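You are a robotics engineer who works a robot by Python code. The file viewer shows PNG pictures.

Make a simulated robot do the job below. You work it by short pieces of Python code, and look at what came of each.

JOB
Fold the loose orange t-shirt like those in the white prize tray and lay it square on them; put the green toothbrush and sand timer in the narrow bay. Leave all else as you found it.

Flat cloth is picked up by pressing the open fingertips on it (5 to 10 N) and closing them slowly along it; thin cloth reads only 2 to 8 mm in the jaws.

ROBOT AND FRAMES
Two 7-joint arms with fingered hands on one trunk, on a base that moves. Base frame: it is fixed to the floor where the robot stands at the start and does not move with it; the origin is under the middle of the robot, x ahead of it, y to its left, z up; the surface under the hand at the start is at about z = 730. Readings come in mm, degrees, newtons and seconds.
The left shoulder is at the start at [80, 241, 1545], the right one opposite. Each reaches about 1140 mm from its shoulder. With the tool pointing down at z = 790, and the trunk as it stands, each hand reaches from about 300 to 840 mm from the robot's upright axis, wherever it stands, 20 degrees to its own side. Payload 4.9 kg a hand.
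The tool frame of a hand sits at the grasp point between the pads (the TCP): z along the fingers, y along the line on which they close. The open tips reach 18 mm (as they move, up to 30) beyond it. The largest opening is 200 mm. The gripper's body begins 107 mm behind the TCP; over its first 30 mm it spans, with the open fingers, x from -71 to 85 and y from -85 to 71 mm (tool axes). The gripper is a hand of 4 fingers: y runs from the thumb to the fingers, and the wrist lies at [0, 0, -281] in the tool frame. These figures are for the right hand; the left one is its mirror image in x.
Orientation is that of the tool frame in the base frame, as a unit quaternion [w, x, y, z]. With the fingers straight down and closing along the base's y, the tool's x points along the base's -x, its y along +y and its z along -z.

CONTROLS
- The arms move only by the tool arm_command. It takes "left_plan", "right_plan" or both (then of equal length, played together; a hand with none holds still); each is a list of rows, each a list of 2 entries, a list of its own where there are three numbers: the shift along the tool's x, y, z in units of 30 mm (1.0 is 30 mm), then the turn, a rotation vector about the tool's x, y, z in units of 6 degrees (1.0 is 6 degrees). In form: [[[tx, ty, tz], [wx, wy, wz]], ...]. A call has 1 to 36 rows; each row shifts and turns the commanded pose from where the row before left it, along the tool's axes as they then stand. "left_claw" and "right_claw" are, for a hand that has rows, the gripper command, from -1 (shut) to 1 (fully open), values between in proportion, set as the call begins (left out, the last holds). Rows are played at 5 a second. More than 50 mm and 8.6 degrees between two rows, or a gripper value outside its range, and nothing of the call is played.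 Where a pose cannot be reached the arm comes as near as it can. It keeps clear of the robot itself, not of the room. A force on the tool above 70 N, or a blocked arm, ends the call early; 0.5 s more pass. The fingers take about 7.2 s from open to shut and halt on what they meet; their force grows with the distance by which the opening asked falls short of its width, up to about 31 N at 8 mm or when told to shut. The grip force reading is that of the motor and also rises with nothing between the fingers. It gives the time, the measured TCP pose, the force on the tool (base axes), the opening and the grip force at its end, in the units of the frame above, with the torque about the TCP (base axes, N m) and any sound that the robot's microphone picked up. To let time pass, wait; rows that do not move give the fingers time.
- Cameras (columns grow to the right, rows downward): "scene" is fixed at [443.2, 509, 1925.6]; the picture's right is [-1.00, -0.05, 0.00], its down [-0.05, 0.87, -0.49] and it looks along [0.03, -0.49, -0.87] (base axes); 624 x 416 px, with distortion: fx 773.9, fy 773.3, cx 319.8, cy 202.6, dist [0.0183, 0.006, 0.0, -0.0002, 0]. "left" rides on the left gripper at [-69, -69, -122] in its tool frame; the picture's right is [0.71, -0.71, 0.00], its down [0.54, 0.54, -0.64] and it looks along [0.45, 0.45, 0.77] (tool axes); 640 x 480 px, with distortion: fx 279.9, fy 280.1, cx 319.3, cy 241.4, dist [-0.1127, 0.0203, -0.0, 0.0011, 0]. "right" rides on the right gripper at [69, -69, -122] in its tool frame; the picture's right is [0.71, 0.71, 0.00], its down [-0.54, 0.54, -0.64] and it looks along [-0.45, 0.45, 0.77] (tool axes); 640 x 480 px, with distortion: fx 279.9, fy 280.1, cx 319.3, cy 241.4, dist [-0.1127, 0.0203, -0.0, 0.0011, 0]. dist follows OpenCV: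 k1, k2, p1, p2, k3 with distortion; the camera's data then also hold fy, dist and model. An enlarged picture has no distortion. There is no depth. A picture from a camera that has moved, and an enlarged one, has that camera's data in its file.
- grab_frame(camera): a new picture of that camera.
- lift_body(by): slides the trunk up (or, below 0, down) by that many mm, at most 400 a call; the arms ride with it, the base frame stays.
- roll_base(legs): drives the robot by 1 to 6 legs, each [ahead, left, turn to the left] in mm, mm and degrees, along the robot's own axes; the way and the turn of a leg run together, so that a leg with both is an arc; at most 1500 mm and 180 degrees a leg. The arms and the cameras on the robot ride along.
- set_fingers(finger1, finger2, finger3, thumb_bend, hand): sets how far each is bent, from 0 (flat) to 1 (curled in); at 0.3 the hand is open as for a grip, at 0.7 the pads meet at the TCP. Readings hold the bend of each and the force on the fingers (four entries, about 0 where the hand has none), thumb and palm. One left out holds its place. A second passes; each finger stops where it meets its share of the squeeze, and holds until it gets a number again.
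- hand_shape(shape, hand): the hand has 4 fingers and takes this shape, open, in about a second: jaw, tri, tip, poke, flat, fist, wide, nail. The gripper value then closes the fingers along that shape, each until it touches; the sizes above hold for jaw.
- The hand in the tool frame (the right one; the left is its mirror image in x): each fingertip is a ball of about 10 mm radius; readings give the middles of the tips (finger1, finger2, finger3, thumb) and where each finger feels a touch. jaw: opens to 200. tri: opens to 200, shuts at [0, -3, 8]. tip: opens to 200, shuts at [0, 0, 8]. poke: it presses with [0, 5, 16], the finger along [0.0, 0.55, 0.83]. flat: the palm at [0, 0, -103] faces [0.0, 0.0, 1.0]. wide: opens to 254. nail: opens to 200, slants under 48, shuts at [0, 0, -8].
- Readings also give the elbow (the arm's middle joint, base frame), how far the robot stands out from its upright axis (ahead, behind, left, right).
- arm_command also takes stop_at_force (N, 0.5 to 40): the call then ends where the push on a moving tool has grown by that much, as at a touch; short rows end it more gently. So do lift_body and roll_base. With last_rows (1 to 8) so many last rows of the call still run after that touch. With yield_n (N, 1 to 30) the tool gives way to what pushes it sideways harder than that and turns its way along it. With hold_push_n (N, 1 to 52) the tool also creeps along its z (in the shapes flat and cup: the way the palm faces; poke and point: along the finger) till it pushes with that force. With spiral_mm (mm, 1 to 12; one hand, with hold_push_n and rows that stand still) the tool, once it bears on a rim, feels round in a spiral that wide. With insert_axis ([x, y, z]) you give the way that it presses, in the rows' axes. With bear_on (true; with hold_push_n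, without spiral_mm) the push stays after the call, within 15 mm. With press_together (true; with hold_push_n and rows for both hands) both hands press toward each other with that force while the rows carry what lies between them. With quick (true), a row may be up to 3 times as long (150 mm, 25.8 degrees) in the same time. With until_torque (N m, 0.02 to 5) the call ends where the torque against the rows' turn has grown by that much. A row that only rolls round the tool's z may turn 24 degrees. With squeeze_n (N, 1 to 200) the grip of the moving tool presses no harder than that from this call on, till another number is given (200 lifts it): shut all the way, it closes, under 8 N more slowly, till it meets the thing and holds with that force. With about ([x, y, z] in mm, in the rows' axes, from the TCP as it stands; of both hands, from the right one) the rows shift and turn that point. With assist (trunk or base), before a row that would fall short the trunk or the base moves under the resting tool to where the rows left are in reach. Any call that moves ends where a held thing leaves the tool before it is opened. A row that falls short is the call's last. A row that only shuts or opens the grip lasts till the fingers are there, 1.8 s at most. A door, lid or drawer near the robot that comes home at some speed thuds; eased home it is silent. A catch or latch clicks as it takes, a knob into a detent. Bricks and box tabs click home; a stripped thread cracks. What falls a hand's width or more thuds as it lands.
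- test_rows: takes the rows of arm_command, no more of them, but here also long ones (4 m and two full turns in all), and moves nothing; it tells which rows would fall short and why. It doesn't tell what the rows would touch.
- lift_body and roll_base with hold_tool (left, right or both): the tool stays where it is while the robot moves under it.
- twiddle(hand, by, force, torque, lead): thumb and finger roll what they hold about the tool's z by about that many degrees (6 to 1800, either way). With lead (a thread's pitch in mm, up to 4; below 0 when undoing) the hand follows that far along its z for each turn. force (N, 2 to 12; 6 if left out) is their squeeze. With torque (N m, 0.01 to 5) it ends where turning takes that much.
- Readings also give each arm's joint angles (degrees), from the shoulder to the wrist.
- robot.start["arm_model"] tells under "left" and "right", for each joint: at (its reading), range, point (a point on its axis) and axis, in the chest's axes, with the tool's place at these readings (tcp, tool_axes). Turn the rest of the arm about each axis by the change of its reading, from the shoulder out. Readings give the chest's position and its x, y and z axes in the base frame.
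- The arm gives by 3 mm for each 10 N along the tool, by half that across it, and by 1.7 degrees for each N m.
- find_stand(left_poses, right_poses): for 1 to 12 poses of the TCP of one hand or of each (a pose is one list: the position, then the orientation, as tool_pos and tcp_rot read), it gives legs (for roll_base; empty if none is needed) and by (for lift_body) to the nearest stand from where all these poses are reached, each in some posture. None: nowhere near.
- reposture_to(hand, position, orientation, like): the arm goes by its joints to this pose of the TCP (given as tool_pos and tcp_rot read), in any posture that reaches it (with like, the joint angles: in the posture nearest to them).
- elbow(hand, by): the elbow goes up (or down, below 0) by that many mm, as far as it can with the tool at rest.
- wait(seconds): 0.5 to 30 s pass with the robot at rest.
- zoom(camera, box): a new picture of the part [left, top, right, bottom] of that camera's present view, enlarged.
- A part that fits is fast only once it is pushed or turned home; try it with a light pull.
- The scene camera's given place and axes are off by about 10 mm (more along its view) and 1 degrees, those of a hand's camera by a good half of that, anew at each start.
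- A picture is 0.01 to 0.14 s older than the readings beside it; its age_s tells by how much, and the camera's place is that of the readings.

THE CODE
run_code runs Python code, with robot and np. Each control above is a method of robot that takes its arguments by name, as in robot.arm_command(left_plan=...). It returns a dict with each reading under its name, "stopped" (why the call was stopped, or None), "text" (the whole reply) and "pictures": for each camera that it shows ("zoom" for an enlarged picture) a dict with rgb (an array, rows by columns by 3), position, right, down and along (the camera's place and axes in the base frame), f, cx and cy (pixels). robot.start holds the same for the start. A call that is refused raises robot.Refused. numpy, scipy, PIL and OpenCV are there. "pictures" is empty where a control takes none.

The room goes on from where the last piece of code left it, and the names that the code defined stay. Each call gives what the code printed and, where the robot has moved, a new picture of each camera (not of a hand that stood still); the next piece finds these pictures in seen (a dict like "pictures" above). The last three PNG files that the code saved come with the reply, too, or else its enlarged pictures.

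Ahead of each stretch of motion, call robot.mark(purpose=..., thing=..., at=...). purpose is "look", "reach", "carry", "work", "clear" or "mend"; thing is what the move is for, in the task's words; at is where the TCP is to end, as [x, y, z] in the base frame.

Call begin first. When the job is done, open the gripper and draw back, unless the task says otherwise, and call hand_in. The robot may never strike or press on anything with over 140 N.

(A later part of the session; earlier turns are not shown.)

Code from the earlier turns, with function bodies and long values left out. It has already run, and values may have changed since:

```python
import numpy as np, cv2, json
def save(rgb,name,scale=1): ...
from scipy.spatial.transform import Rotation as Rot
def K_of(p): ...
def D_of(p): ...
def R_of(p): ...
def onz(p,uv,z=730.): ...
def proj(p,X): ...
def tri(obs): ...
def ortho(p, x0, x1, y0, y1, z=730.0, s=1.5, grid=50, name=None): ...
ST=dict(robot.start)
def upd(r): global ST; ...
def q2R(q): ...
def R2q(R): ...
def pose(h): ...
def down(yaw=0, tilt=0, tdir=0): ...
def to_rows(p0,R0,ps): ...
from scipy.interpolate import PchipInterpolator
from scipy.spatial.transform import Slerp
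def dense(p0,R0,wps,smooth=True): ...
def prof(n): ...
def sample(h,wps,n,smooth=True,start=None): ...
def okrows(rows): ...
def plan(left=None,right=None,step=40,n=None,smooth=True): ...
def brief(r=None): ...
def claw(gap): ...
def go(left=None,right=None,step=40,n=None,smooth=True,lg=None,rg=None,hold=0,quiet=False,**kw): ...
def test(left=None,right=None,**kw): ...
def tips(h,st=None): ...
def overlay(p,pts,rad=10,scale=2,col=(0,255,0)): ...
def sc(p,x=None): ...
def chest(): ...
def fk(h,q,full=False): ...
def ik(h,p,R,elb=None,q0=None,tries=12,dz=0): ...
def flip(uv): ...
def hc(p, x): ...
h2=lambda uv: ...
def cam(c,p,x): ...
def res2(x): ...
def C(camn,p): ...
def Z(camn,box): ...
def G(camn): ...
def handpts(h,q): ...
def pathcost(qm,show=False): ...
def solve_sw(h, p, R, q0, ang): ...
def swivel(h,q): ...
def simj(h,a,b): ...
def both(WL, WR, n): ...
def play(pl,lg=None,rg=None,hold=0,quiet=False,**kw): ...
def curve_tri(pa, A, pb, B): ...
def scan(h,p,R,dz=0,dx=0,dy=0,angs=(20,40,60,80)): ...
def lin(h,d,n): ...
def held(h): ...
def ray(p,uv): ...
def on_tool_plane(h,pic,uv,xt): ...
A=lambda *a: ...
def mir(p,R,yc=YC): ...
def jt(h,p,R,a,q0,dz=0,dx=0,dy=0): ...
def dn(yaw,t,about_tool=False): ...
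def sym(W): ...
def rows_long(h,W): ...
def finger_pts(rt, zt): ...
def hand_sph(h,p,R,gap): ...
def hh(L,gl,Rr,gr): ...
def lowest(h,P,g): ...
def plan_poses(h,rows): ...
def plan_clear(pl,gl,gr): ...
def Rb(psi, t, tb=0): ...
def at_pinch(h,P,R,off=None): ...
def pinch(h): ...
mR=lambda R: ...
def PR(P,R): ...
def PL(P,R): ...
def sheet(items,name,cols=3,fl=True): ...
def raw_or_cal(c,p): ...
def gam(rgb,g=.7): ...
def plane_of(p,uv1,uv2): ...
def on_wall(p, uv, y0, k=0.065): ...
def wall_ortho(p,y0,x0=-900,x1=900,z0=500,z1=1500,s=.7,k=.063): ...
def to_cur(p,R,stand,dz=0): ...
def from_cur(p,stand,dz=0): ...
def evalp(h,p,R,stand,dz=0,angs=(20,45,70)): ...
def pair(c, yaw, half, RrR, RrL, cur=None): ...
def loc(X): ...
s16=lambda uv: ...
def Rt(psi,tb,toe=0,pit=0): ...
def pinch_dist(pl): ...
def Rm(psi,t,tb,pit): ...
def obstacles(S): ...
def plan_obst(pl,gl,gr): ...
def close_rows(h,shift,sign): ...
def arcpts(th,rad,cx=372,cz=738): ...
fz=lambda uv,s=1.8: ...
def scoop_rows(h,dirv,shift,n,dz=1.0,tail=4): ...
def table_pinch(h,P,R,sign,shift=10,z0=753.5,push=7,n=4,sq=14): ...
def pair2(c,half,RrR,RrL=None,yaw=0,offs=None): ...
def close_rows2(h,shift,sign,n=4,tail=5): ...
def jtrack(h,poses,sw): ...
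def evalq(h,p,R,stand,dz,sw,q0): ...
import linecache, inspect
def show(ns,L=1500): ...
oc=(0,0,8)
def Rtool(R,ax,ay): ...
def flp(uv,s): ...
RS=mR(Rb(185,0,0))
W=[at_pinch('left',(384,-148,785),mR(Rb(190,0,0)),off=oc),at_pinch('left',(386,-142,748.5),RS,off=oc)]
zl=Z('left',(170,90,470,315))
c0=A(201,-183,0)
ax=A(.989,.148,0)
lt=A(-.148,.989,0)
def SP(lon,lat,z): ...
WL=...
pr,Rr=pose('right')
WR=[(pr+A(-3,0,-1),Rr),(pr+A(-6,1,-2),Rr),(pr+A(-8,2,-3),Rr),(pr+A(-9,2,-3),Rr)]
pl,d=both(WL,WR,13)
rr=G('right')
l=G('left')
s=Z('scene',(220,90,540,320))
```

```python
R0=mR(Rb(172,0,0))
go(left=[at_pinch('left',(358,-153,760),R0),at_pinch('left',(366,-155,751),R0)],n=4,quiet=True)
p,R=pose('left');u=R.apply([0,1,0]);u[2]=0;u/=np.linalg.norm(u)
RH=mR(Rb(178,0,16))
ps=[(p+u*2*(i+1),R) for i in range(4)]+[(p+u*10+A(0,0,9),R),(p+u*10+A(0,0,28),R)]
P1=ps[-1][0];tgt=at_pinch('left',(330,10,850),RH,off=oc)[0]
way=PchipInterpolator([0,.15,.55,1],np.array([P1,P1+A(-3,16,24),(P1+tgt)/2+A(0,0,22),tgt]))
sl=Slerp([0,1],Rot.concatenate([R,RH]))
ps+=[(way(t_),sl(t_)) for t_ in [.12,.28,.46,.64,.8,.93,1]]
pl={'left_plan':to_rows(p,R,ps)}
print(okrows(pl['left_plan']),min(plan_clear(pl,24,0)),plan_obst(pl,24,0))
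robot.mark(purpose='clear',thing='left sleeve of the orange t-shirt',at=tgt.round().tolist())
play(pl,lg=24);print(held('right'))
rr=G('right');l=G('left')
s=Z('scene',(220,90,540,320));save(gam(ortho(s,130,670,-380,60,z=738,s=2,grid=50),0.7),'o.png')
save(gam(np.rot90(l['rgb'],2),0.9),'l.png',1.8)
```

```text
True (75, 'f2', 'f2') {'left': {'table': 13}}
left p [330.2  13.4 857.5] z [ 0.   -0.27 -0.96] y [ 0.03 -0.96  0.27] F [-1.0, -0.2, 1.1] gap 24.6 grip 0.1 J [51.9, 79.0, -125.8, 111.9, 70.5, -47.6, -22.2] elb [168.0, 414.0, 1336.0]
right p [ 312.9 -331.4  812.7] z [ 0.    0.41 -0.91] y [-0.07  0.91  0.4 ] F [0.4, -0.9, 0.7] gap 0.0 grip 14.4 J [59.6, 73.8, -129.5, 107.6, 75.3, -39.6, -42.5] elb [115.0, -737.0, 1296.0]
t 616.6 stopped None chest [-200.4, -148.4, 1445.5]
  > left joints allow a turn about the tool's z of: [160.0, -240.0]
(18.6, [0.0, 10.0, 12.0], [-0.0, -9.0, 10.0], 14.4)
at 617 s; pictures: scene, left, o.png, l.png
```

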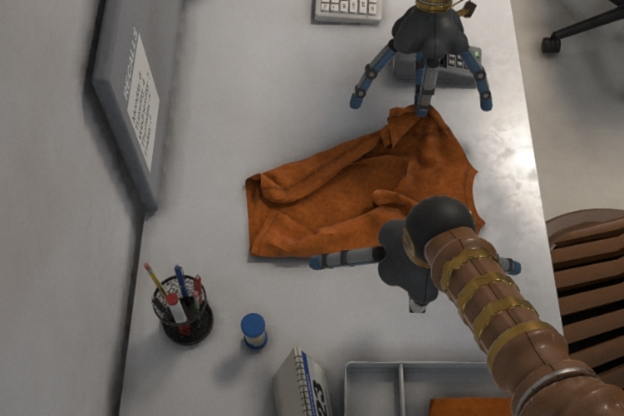

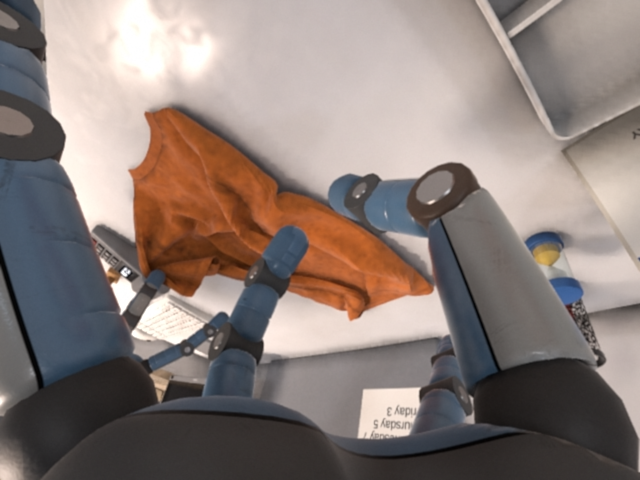

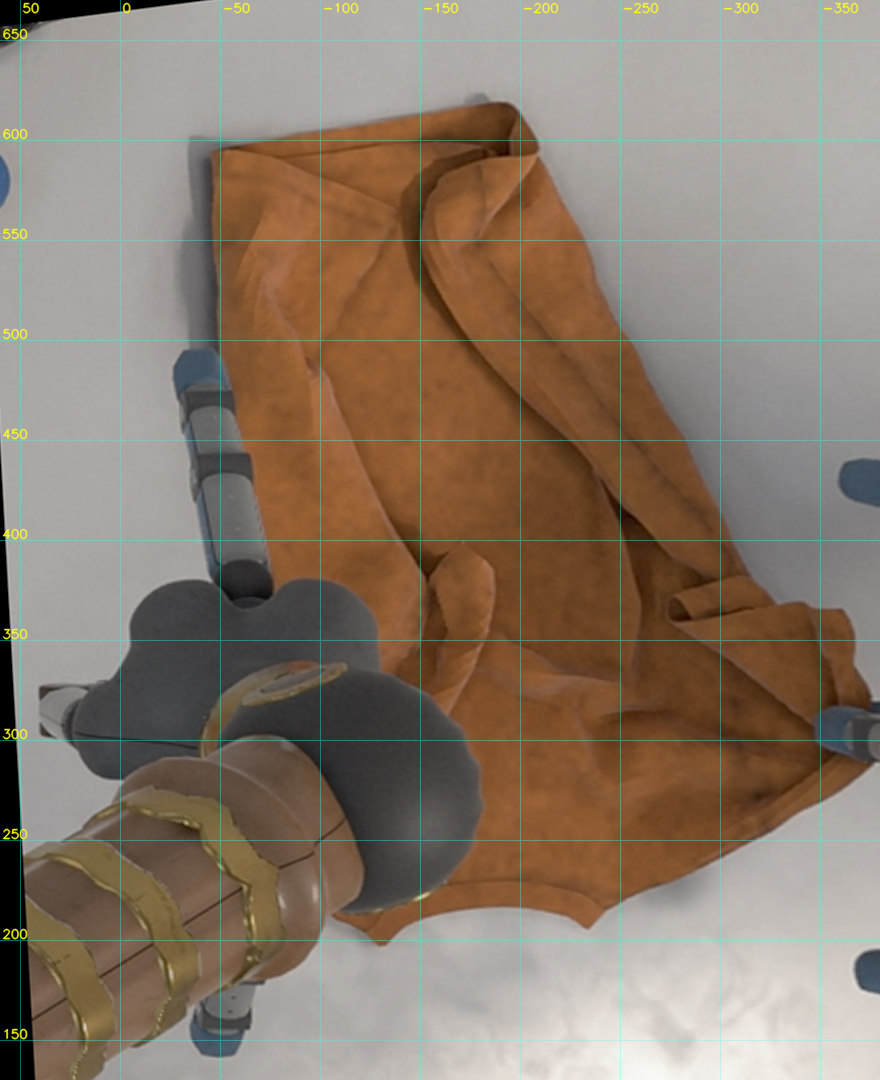

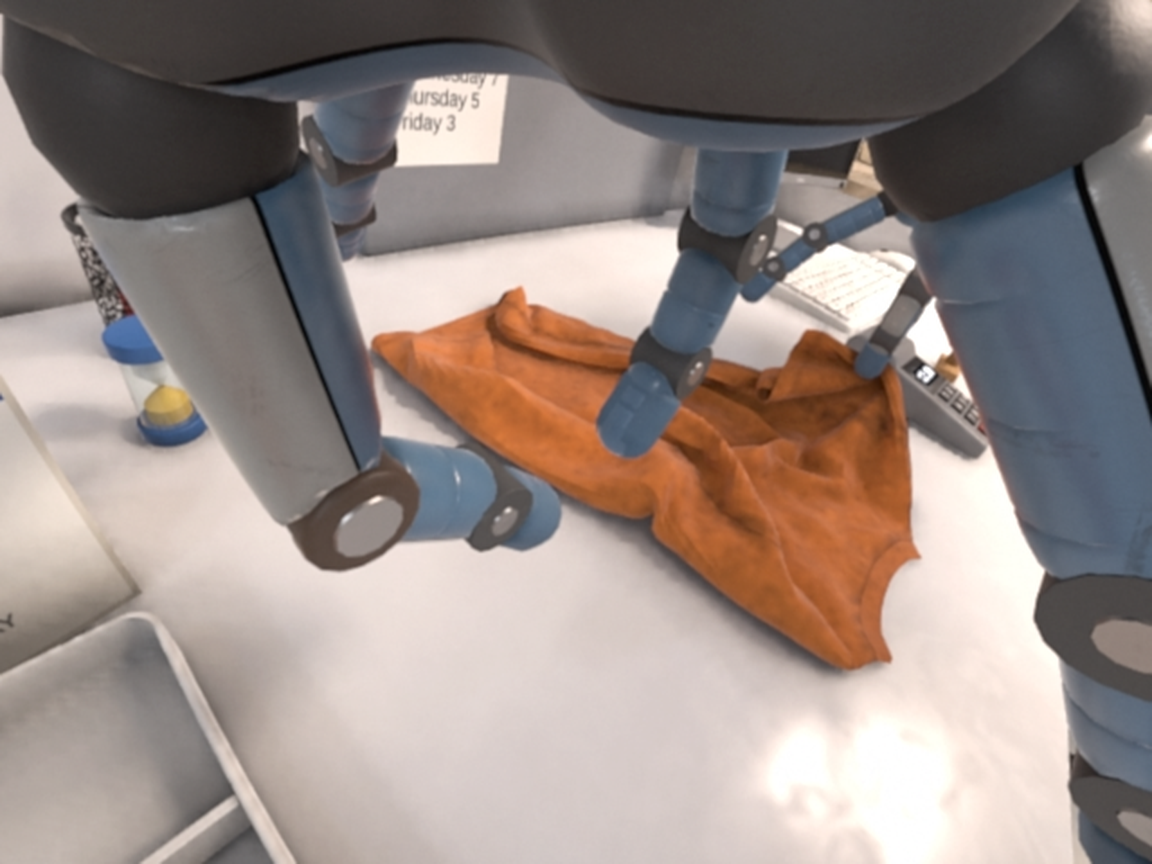

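```python
WR=[at_pinch('right',(303,-285,824),Rb(192,0,16)),at_pinch('right',(296,-238,819),Rb(204,0,8)),at_pinch('right',(294,-198,797),Rb(216,0,3)),at_pinch('right',(295,-174,768),Rb(224,0,0))]
pl=plan(right=WR,n=13)
print(min(plan_clear(pl,24,0)),plan_obst(pl,24,0))
t=robot.test_rows(**pl)['text'];print(t)
if t.startswith('every row') and min(plan_clear(pl,24,0))[0]>10:
    robot.mark(purpose='work',thing='right sleeve of the orange t-shirt',at=WR[-1][0].round().tolist())
    play(pl);print(held('right'))
    rr=G('right');l=G('left')
    s=Z('scene',(220,90,540,320));save(gam(ortho(s,130,670,-380,60,z=738,s=2,grid=50),0.7),'o.png')
    save(gam(ortho(rr,170,500,-320,-40,z=740,s=3.2,grid=20),0.7),'o2.png')
    zl=Z('left',(110,80,450,335));save(gam(np.rot90(zl['rgb'],2),0.9),'l.png',1.8)
```

```text
(70, 'f2', 'palm') {'right': {'term': 45, 'table': 29}}
every row is in reach
right fingertips at the last pose, as now bent (base frame): [[213.0, -255.0, 773.0], [289.0, -168.0, 767.0], [379.0, -95.0, 773.0], [302.0, -182.0, 769.0]]
left p [330.5  14.2 857.4] z [ 0.   -0.28 -0.96] y [ 0.03 -0.96  0.28] F [-0.3, 0.0, 1.4] gap 24.6 grip 0.0 J [52.0, 79.1, -125.7, 112.1, 70.5, -47.7, -22.1] elb [167.0, 415.0, 1336.1]
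right p [ 295.9 -175.5  778.9] z [-0.01  0.   -1.  ] y [-0.7   0.72  0.01] F [-1.0, -1.3, 0.9] gap 0.0 grip 14.1 J [22.6, 73.6, -128.2, 102.2, 62.0, -58.4, -40.7] elb [276.0, -521.0, 1294.0]
t 620.3 stopped None chest [-199.7, -146.9, 1444.2]
  > right joints allow a turn about the tool's z of: [270.0, -140.0]
(18.6, [0.0, 10.0, 12.0], [-0.0, -9.0, 10.0], 14.1)
at 620 s; pictures: scene, right, o.png, o2.png, l.png
```

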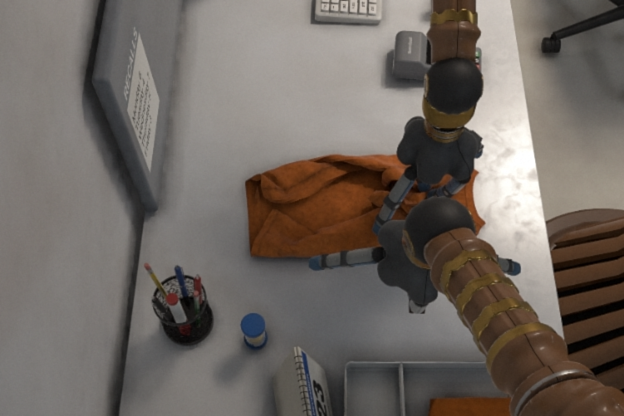

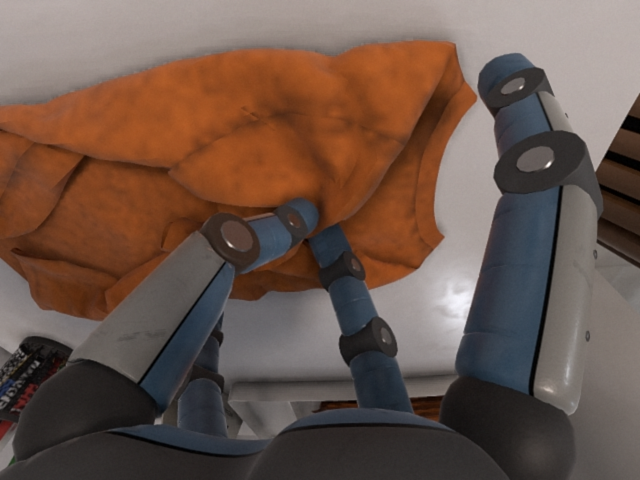

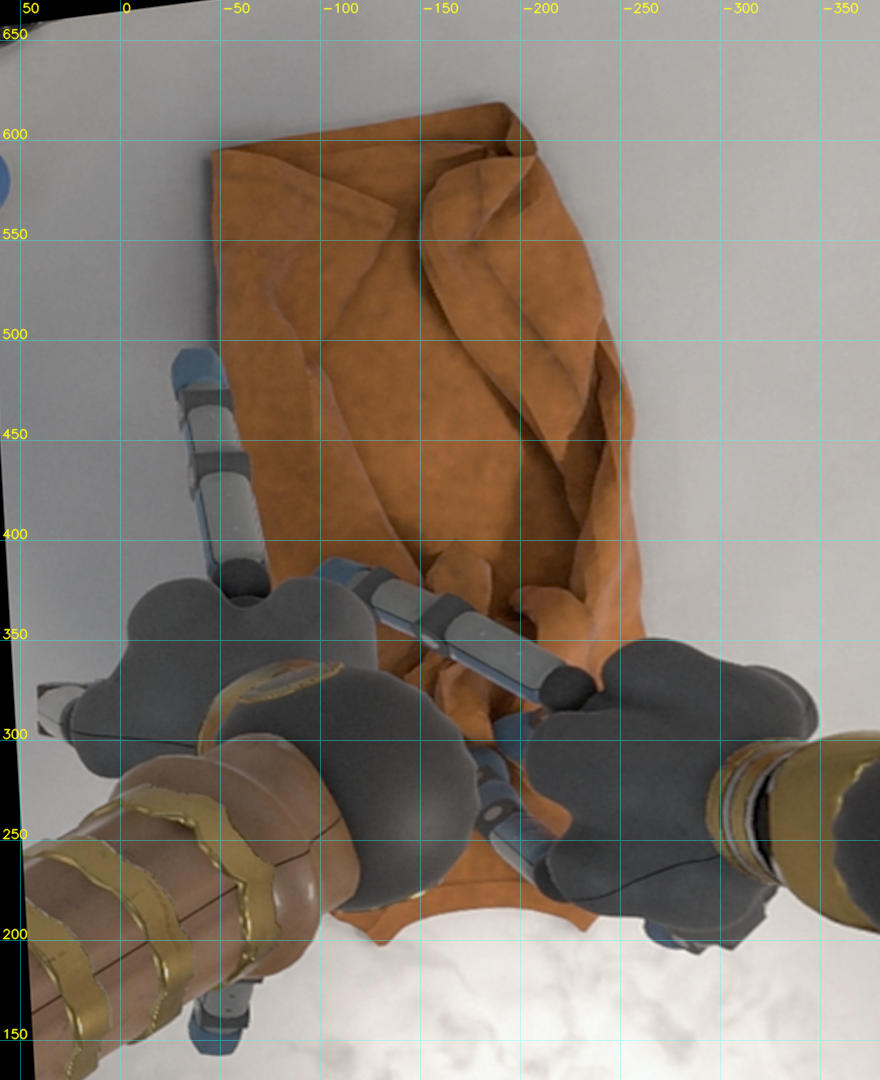

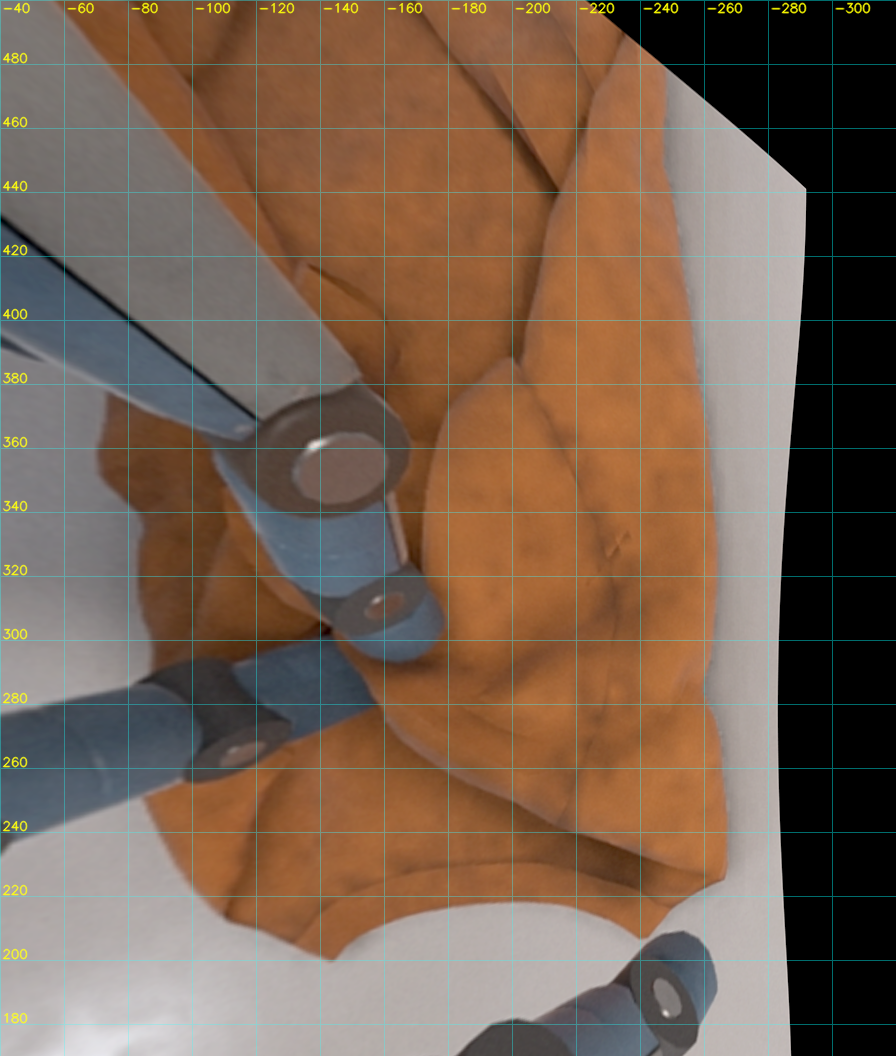

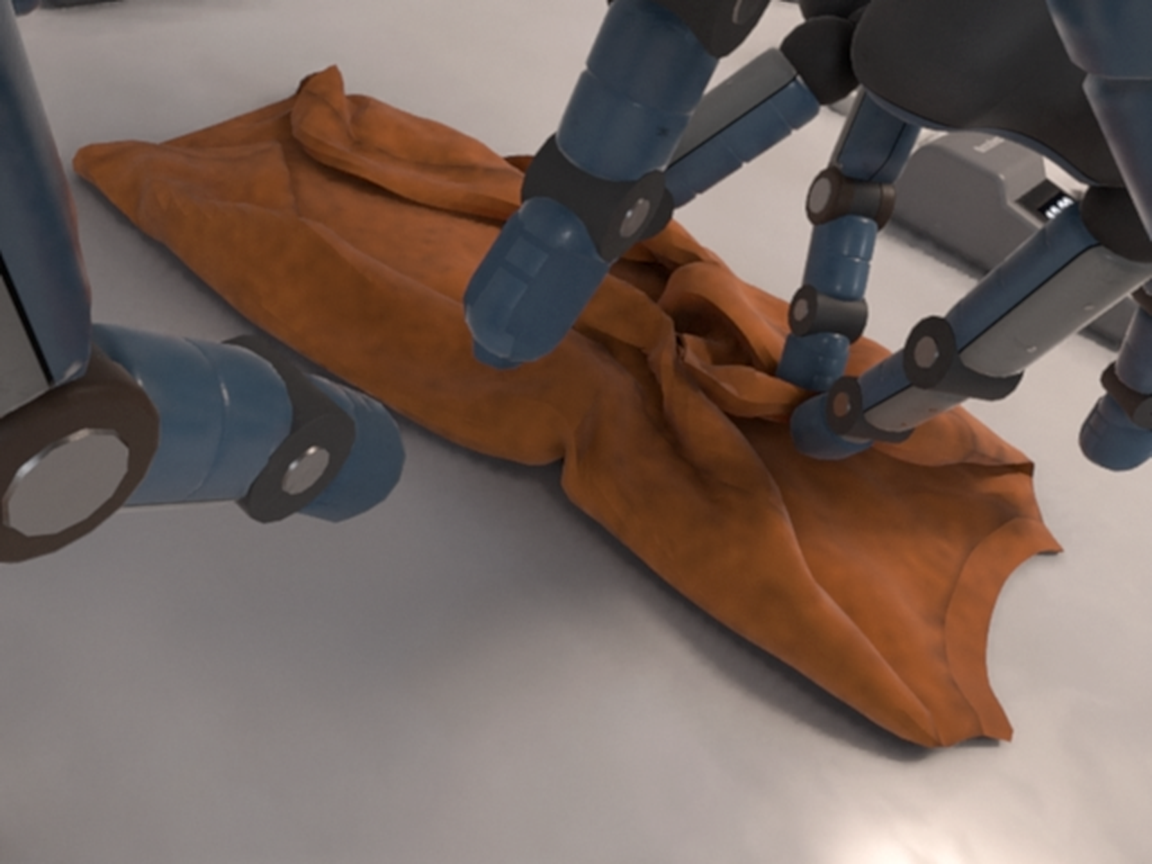

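```python
R0=Rb(224,0,0)
go(right=[at_pinch('right',(298,-170,757),R0)],n=2,quiet=True)
p,R=pose('right');u=R.apply([0,1,0]);u[2]=0;u/=np.linalg.norm(u)
RH=Rb(195,0,8)
ps=[(p+u*2.5*(i+1)+A(0,0,.5*i),R) for i in range(4)]+[(p+u*13+A(0,0,12),R),(p+u*12+A(0,0,32),R)]
P1=ps[-1][0];tgt=at_pinch('right',(505,-235,815),RH,off=oc)[0]
way=PchipInterpolator([0,.15,.55,1],np.array([P1,P1+A(18,-12,22),(P1+tgt)/2+A(0,0,28),tgt]))
sl=Slerp([0,1],Rot.concatenate([R,RH]))
ps+=[(way(t_),sl(t_)) for t_ in [.1,.23,.38,.53,.68,.82,.94,1]]
pl={'right_plan':to_rows(p,R,ps)}
print(okrows(pl['right_plan']),min(plan_clear(pl,24,26)),plan_obst(pl,24,26))
robot.mark(purpose='reach',thing='right side flap of the orange t-shirt',at=tgt.round().tolist())
play(pl,rg=26)
rr=G('right');l=G('left')
s=Z('scene',(230,130,500,290));save(gam(ortho(s,160,660,-340,0,z=740,s=2.4,grid=50),0.65),'o.png')
zr=Z('right',(130,40,530,340));save(gam(np.rot90(zr['rgb'],2),0.6),'zr.png',1.8)
c=proj(l,[(500,-200,745)])[0];zl=Z('left',(c[0]-85,c[1]-64,c[0]+85,c[1]+64));save(gam(np.rot90(zl['rgb'],2),0.8),'l.png',1.8)
```

```text
True (51, 'f2', 's-') {'right': {'table': 19}}
left p [330.3  13.9 857.5] z [ 0.   -0.28 -0.96] y [ 0.03 -0.96  0.28] F [-0.2, -0.4, 1.5] gap 24.6 grip 0.0 J [52.0, 79.0, -125.8, 112.2, 70.4, -47.7, -22.0] elb [167.0, 415.0, 1336.1]
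right p [ 504.6 -236.5  823.1] z [-0.    0.13 -0.99] y [-0.26  0.96  0.13] F [-0.8, -1.2, 0.0] gap 26.6 grip 0.1 J [28.2, 73.3, -114.8, 77.7, 82.4, -56.6, -51.1] elb [265.0, -556.0, 1300.0]
t 624.6 stopped None chest [-199.2, -147.3, 1445.0]
  > right joints allow a turn about the tool's z of: [230.0, -120.0]
at 625 s; pictures: scene, right, o.png, zr.png, l.png
```

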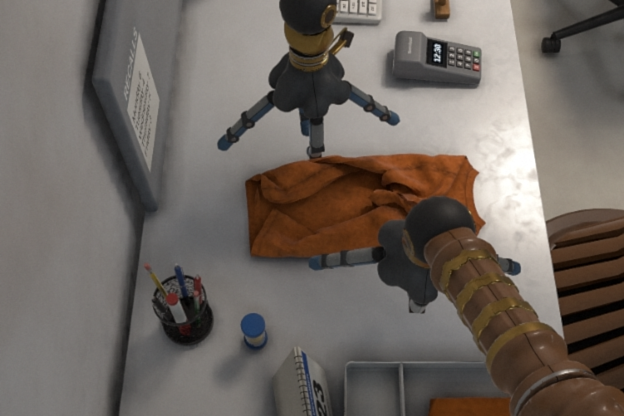

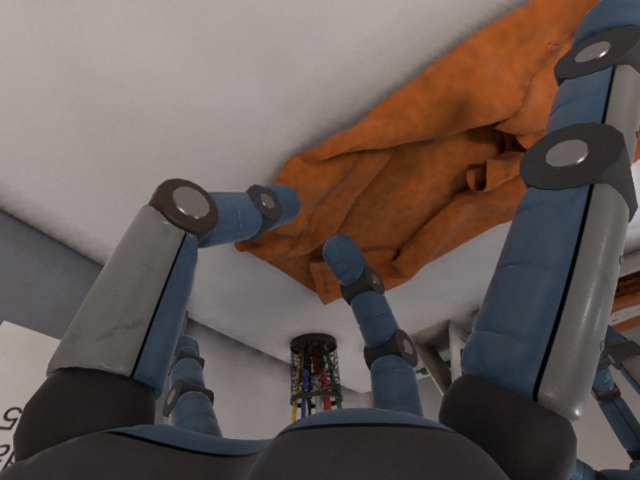

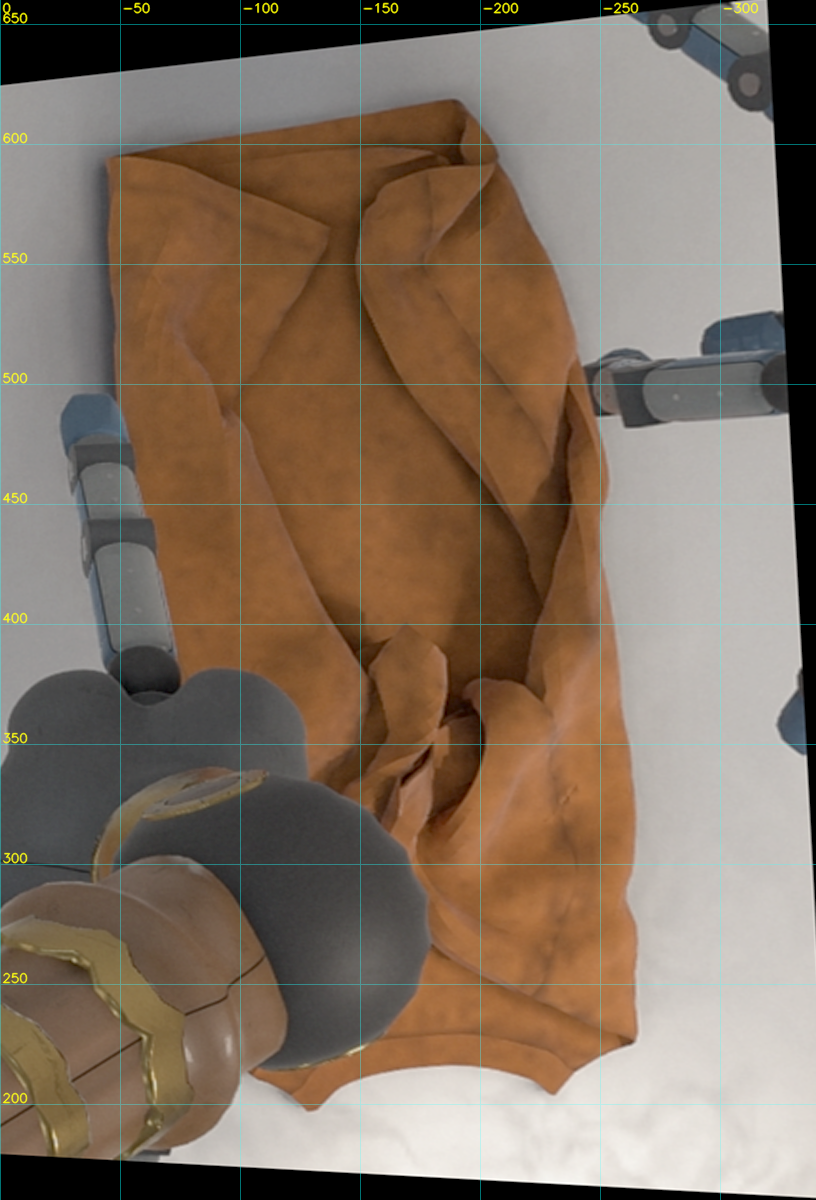

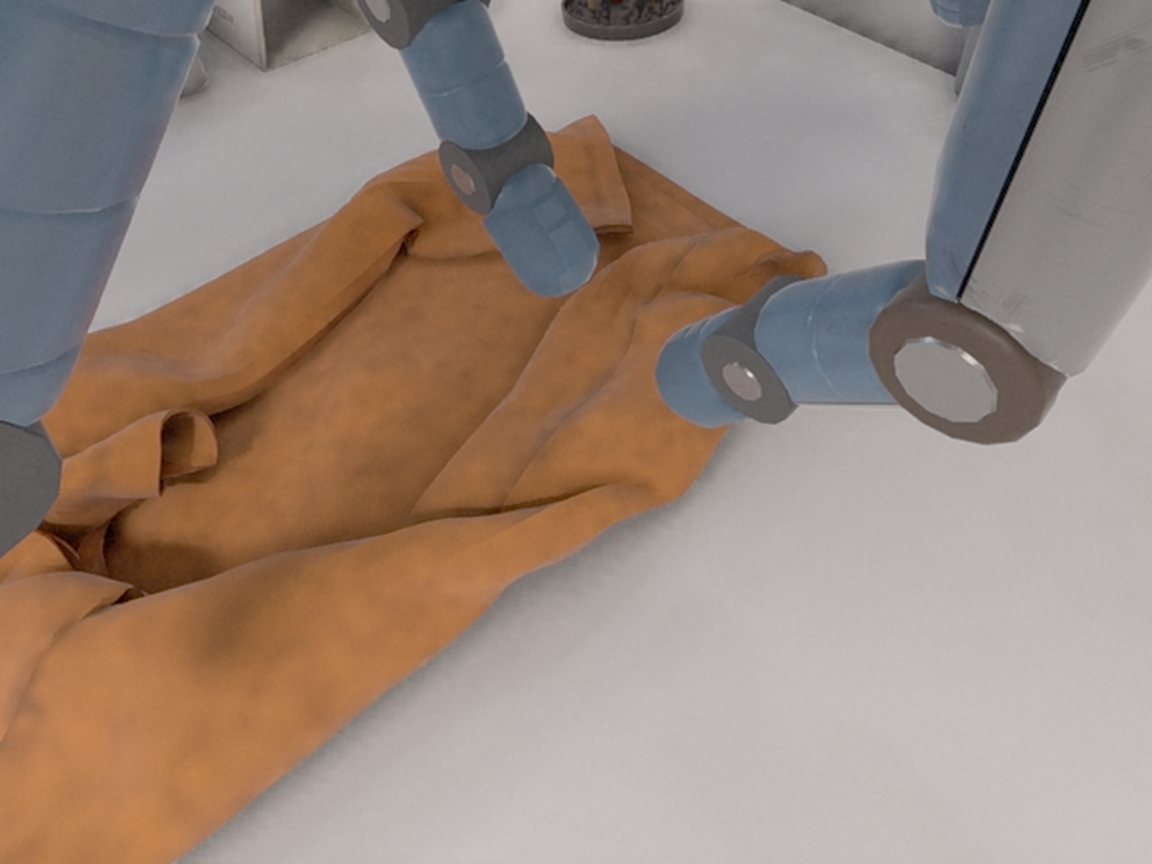

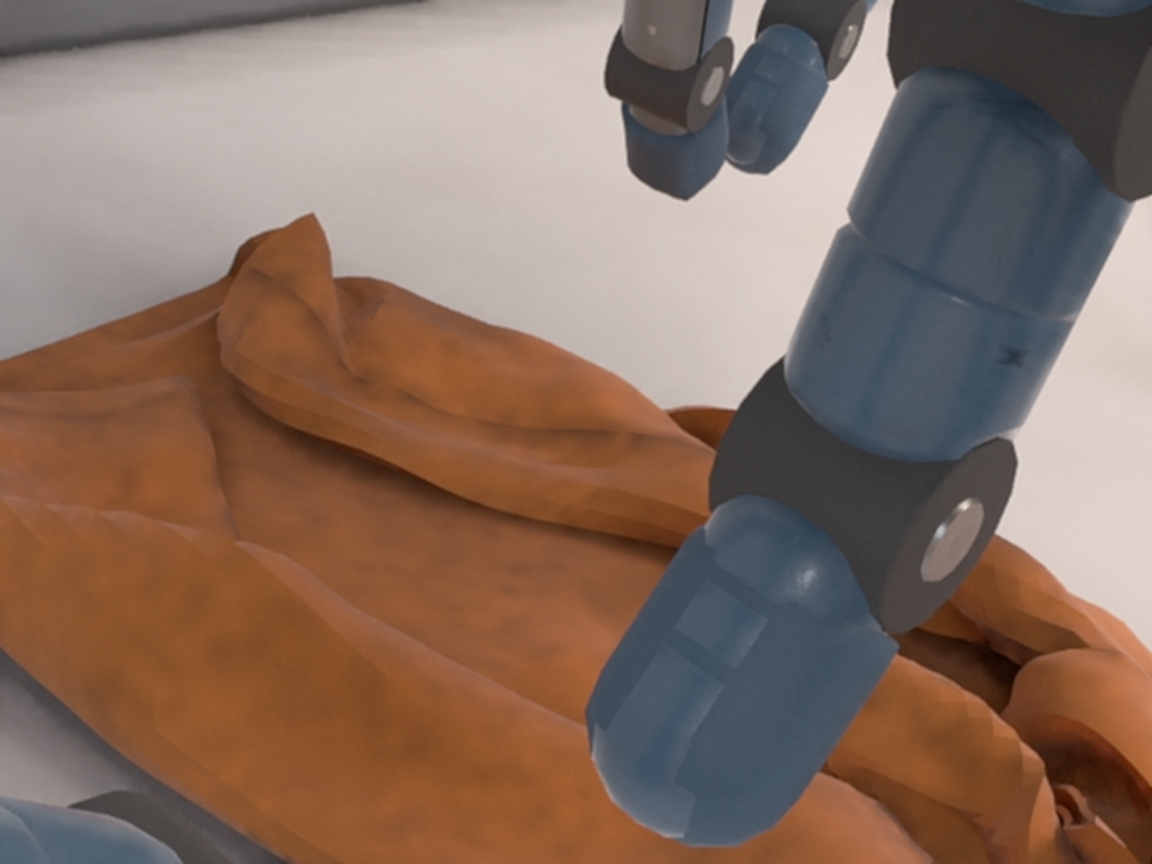

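```python
def curve3d(pA,ptsA,pB,ptsB):
    # points of curve A matched to the polyline B by ray distance
    B=np.array(ptsB,float);t=np.linspace(0,len(B)-1,400)
    Bd=np.c_[np.interp(t,np.arange(len(B)),B[:,0]),np.interp(t,np.arange(len(B)),B[:,1])]
    out=[]
    for a in ptsA:
        best=min((tri([(pA,a),(pB,b)]) for b in Bd),key=lambda x:x[1][0]);out.append((best[0].round().tolist(),round(best[1][0],1)))
    return out
def opx(p,x,y,z): return proj(p,[(x,y,z)])[0]
sc=[opx(s,x,y,740) for x,y in((508,-237),(480,-237),(450,-236),(425,-230),(400,-223),(378,-221))]
rc=[flp(u,1.8) for u in((640,486),(600,487),(520,507),(440,520),(350,541),(260,560),(190,582),(130,598))]
for o in curve3d(s,sc,zr,rc): print(o)
print(onz(zr,[flp(u,1.8) for u in((725,435),(675,498),(510,585),(400,682),(180,860))],738).round())
s3=Z('scene',(290,140,400,210));save(gam(s3['rgb'],0.55),'zs.png',2)
```

```text
([507.0, -237.0, 740.0], 1.3)
([480.0, -232.0, 749.0], 0.1)
([450.0, -226.0, 757.0], 0.0)
([425.0, -219.0, 758.0], 0.1)
([401.0, -212.0, 759.0], 0.0)
([379.0, -208.0, 761.0], 0.0)
[[ 538. -235.  738.]
 [ 512. -245.  738.]
 [ 460. -243.  738.]
 [ 426. -250.  738.]
 [ 373. -260.  738.]]
Traceback (most recent call last):
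  File "code269", line 14, in <module>
    s3=Z('scene',(290,140,400,210));save(gam(s3['rgb'],0.55),'zs.png',2)
  File "code13", line 42, in Z
    def Z(camn,box): return C(camn,robot.zoom(camera=camn,box=[int(b) for b in box])['pictures']['zoom'])
                            ~^^^^^^^^^^^^^^^^^^^^^^^^^^^^^^^^^^^^^^^^^^^^^^^^^^^^^^^^^^^^^^^^^^^^^^^^^^^^
  File "code13", line 41, in C
    def C(camn,p): return sc(p) if camn=='scene' else hc(p,LX if camn=='left' else RX)
                          ~~^^^
TypeError: 'list' object is not callable
at 625 s; pictures: 937_zoom.png
```

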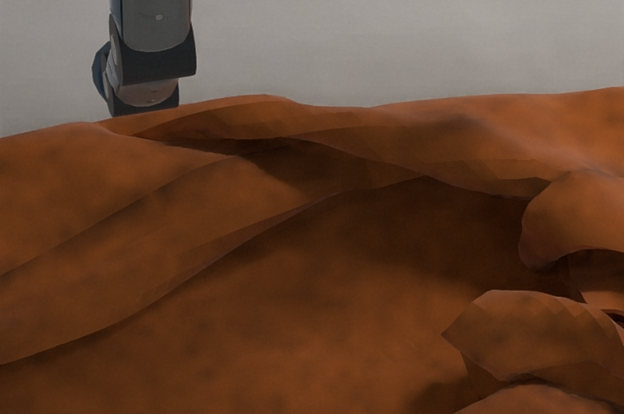

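```python
import ast
def restore(name):
    found=None
    for k in sorted([k for k in linecache.cache if k.startswith('code') and k[4:].isdigit()],key=lambda k:int(k[4:])):
        src=''.join(linecache.cache[k][2])
        try: tr=ast.parse(src)
        except Exception: continue
        for nd in tr.body:
            if isinstance(nd,ast.FunctionDef) and nd.name==name: found=(k,ast.get_source_segment(src,nd))
    print(found[0]);print(found[1]);exec(found[1],globals())
restore('sc')
s3=Z('scene',(290,140,400,210));print(s3['position'],s['position'])
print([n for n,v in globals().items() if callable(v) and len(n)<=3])
```

```text
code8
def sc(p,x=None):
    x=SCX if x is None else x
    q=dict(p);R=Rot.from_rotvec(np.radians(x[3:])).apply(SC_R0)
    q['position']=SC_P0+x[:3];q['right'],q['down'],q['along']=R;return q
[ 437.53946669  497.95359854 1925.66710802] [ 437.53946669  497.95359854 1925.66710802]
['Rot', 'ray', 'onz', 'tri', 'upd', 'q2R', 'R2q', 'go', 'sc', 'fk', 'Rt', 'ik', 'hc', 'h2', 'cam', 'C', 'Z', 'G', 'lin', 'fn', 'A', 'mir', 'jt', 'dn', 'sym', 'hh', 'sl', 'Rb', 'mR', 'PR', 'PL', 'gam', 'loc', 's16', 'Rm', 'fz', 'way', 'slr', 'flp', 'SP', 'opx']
at 625 s; pictures: 938_zoom.png
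```

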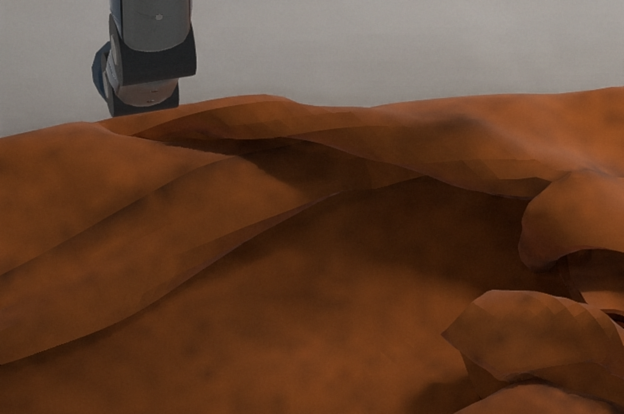

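```python
g=26;oth=(0,-(10+g/2),8.5)
RP=mR(Rt(180,34,10))
WL=[at_pinch('left',(375,-60,840),mR(Rt(180,22,3)),off=oth),at_pinch('left',(420,-165,795),mR(Rt(180,31,8)),off=oth),at_pinch('left',(428,-199,749),RP,off=oth)]
WR=[at_pinch('right',(450,-300,845),Rb(195,0,14),off=oc),at_pinch('right',(340,-365,850),Rb(193,0,18),off=oc),at_pinch('right',(270,-360,845),Rb(193,0,18),off=oc)]
pl,d=both(WL,WR,12)
print(len(pl['left_plan']),min(plan_clear(pl,g,26)),plan_obst(pl,g,26))
t=robot.test_rows(**pl)['text'];print(t)
if t.startswith('every row') and min(plan_clear(pl,g,26))[0]>10 and plan_obst(pl,g,26)['right'].get('term',99)>15:
    robot.mark(purpose='reach',thing='right side flap of the orange t-shirt',at=WL[-1][0].round().tolist())
    play(pl,lg=g)
    print(tips('left').round(1))
    zl=Z('left',(150,60,490,315));save(gam(np.rot90(zl['rgb'],2),0.8),'zl.png',1.8)
    rr=G('right');save(gam(np.rot90(rr['rgb'],2),0.7),'r.png',1.8)
```

```text
12 (79, 'f2', 's-') {'left': {'table': 8}, 'right': {'term': 55, 'table': 75}}
every row is in reach
left fingertips at the last pose, as now bent (base frame): [[284.0, -182.0, 780.0], [422.0, -237.0, 774.0], [571.0, -232.0, 781.0], [429.0, -201.0, 750.0]]
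right fingertips at the last pose, as now bent (base frame): [[127.0, -398.0, 853.0], [265.0, -338.0, 851.0], [412.0, -335.0, 875.0], [275.0, -381.0, 837.0]]
left p [ 426.4 -214.   768.8] z [-0.09 -0.55 -0.83] y [-0.15 -0.82  0.56] F [-1.1, -0.4, 1.0] gap 24.6 grip 0.0 J [27.3, 58.8, -110.4, 73.4, 95.6, -42.5, -62.1] elb [225.0, 230.0, 1201.0]
right p [ 269.8 -362.3  851.5] z [ 0.    0.31 -0.95] y [-0.23  0.92  0.31] F [-0.3, -0.9, 0.3] gap 26.6 grip 0.1 J [65.1, 77.1, -129.1, 118.6, 66.6, -48.0, -42.8] elb [85.0, -765.0, 1320.0]
t 628.2 stopped None chest [-199.9, -149.9, 1444.9]
  > left joints allow a turn about the tool's z of: [100.0, -270.0]
  > right joints allow a turn about the tool's z of: [250.0, -150.0]
[[ 283.5 -181.3  779.8]
 [ 422.8 -237.5  774.1]
 [ 571.6 -231.5  781.1]
 [ 429.1 -199.6  749.8]]
at 628 s; pictures: scene, right, left, zl.png, r.png
```

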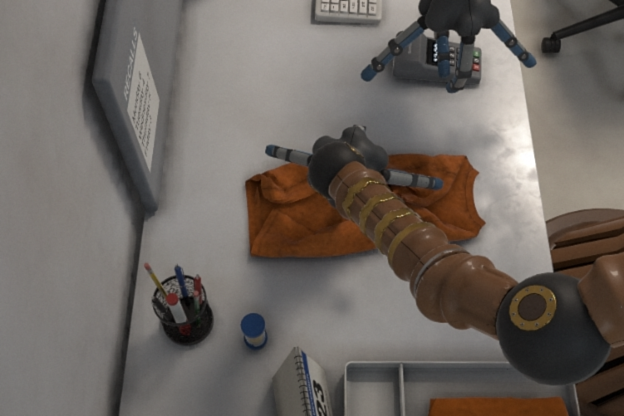

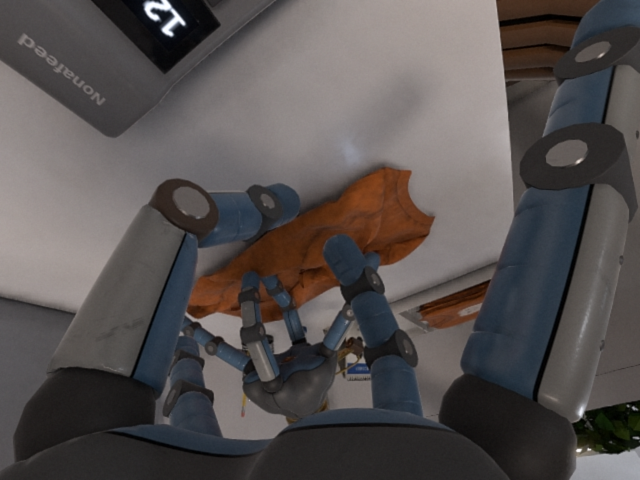

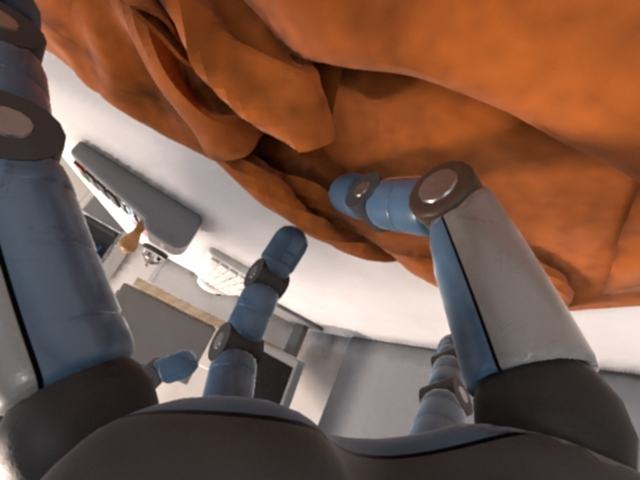

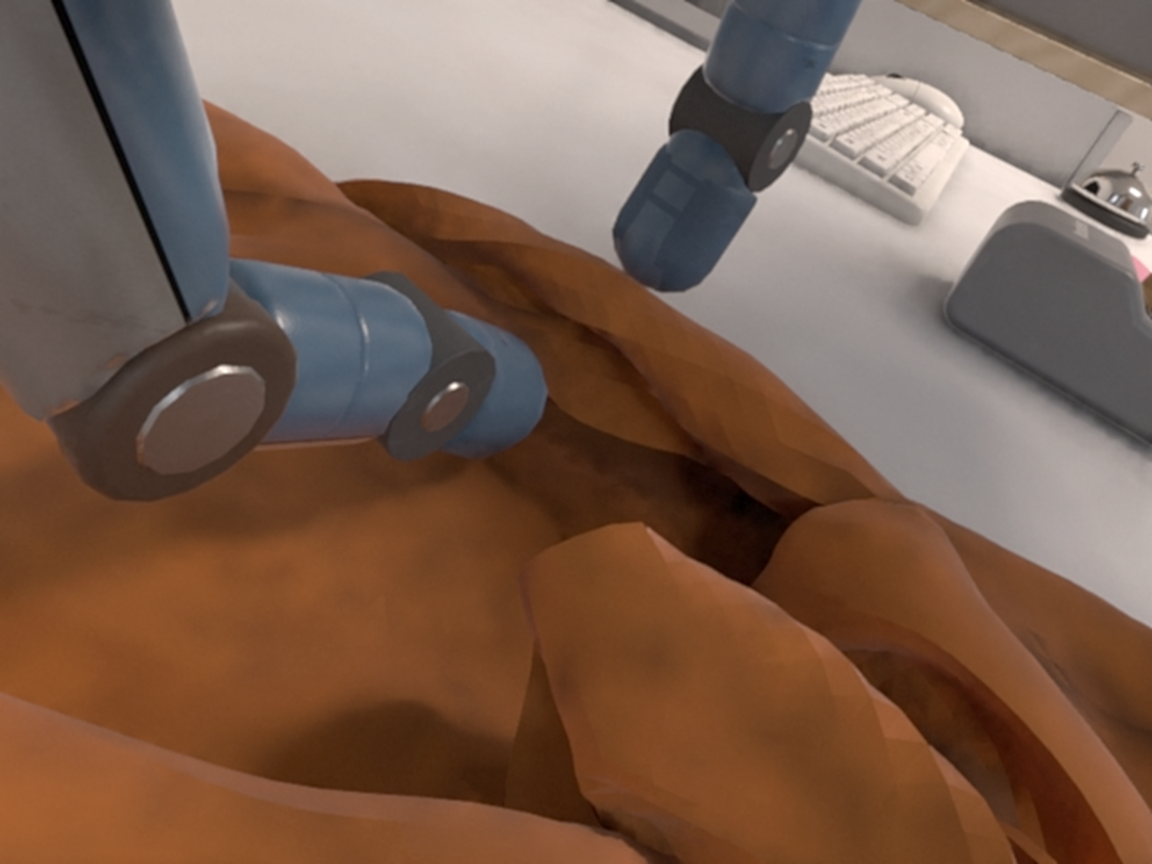

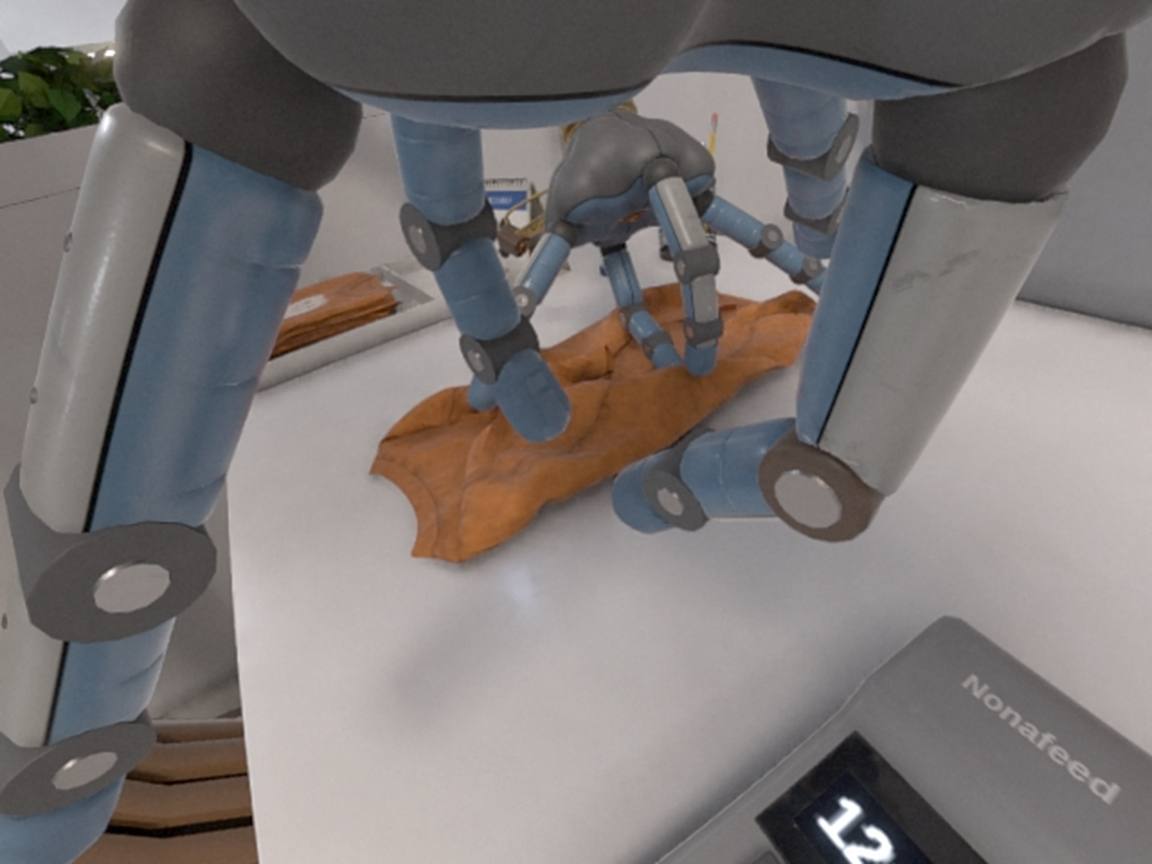

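```python
RP=mR(Rt(180,14,10));oth=np.array(ST['left_fingertips'][3])
go(left=[at_pinch('left',(428,-208,747.5),RP,off=oth)],n=5,lg=29,quiet=True)
print(tips('left').round(1))
zl=Z('left',(170,90,470,315));save(gam(np.rot90(zl['rgb'],2),0.8),'zl0.png',1.4)
r=upd(robot.arm_command(left_plan=scoop_rows('left',(0,1,0),2,6,dz=2.0),left_claw=-1,squeeze_n=14))
print(held('left'),pinch('left').round(1),ST['left_ft_force'])
zl=Z('left',(170,90,470,315));save(gam(np.rot90(zl['rgb'],2),0.8),'zl.png',1.4)
rr=G('right');c=proj(rr,[pinch('left')])[0];zr=Z('right',(c[0]-80,c[1]-60,c[0]+80,c[1]+60));save(gam(np.rot90(zr['rgb'],2),0.6),'zr.png',1.4)
```

```text
[[ 281.1 -199.8  775. ]
 [ 420.9 -253.5  758.2]
 [ 569.  -250.5  773.9]
 [ 427.5 -208.2  745.9]]
(19.4, [-0.0, 8.0, 11.0], [-0.0, -11.0, 11.0], 13.6) [ 423.6 -227.9  750.6] [0.7, 1.7, -0.4]
at 633 s; pictures: scene, left, zl0.png, zl.png, zr.png
```

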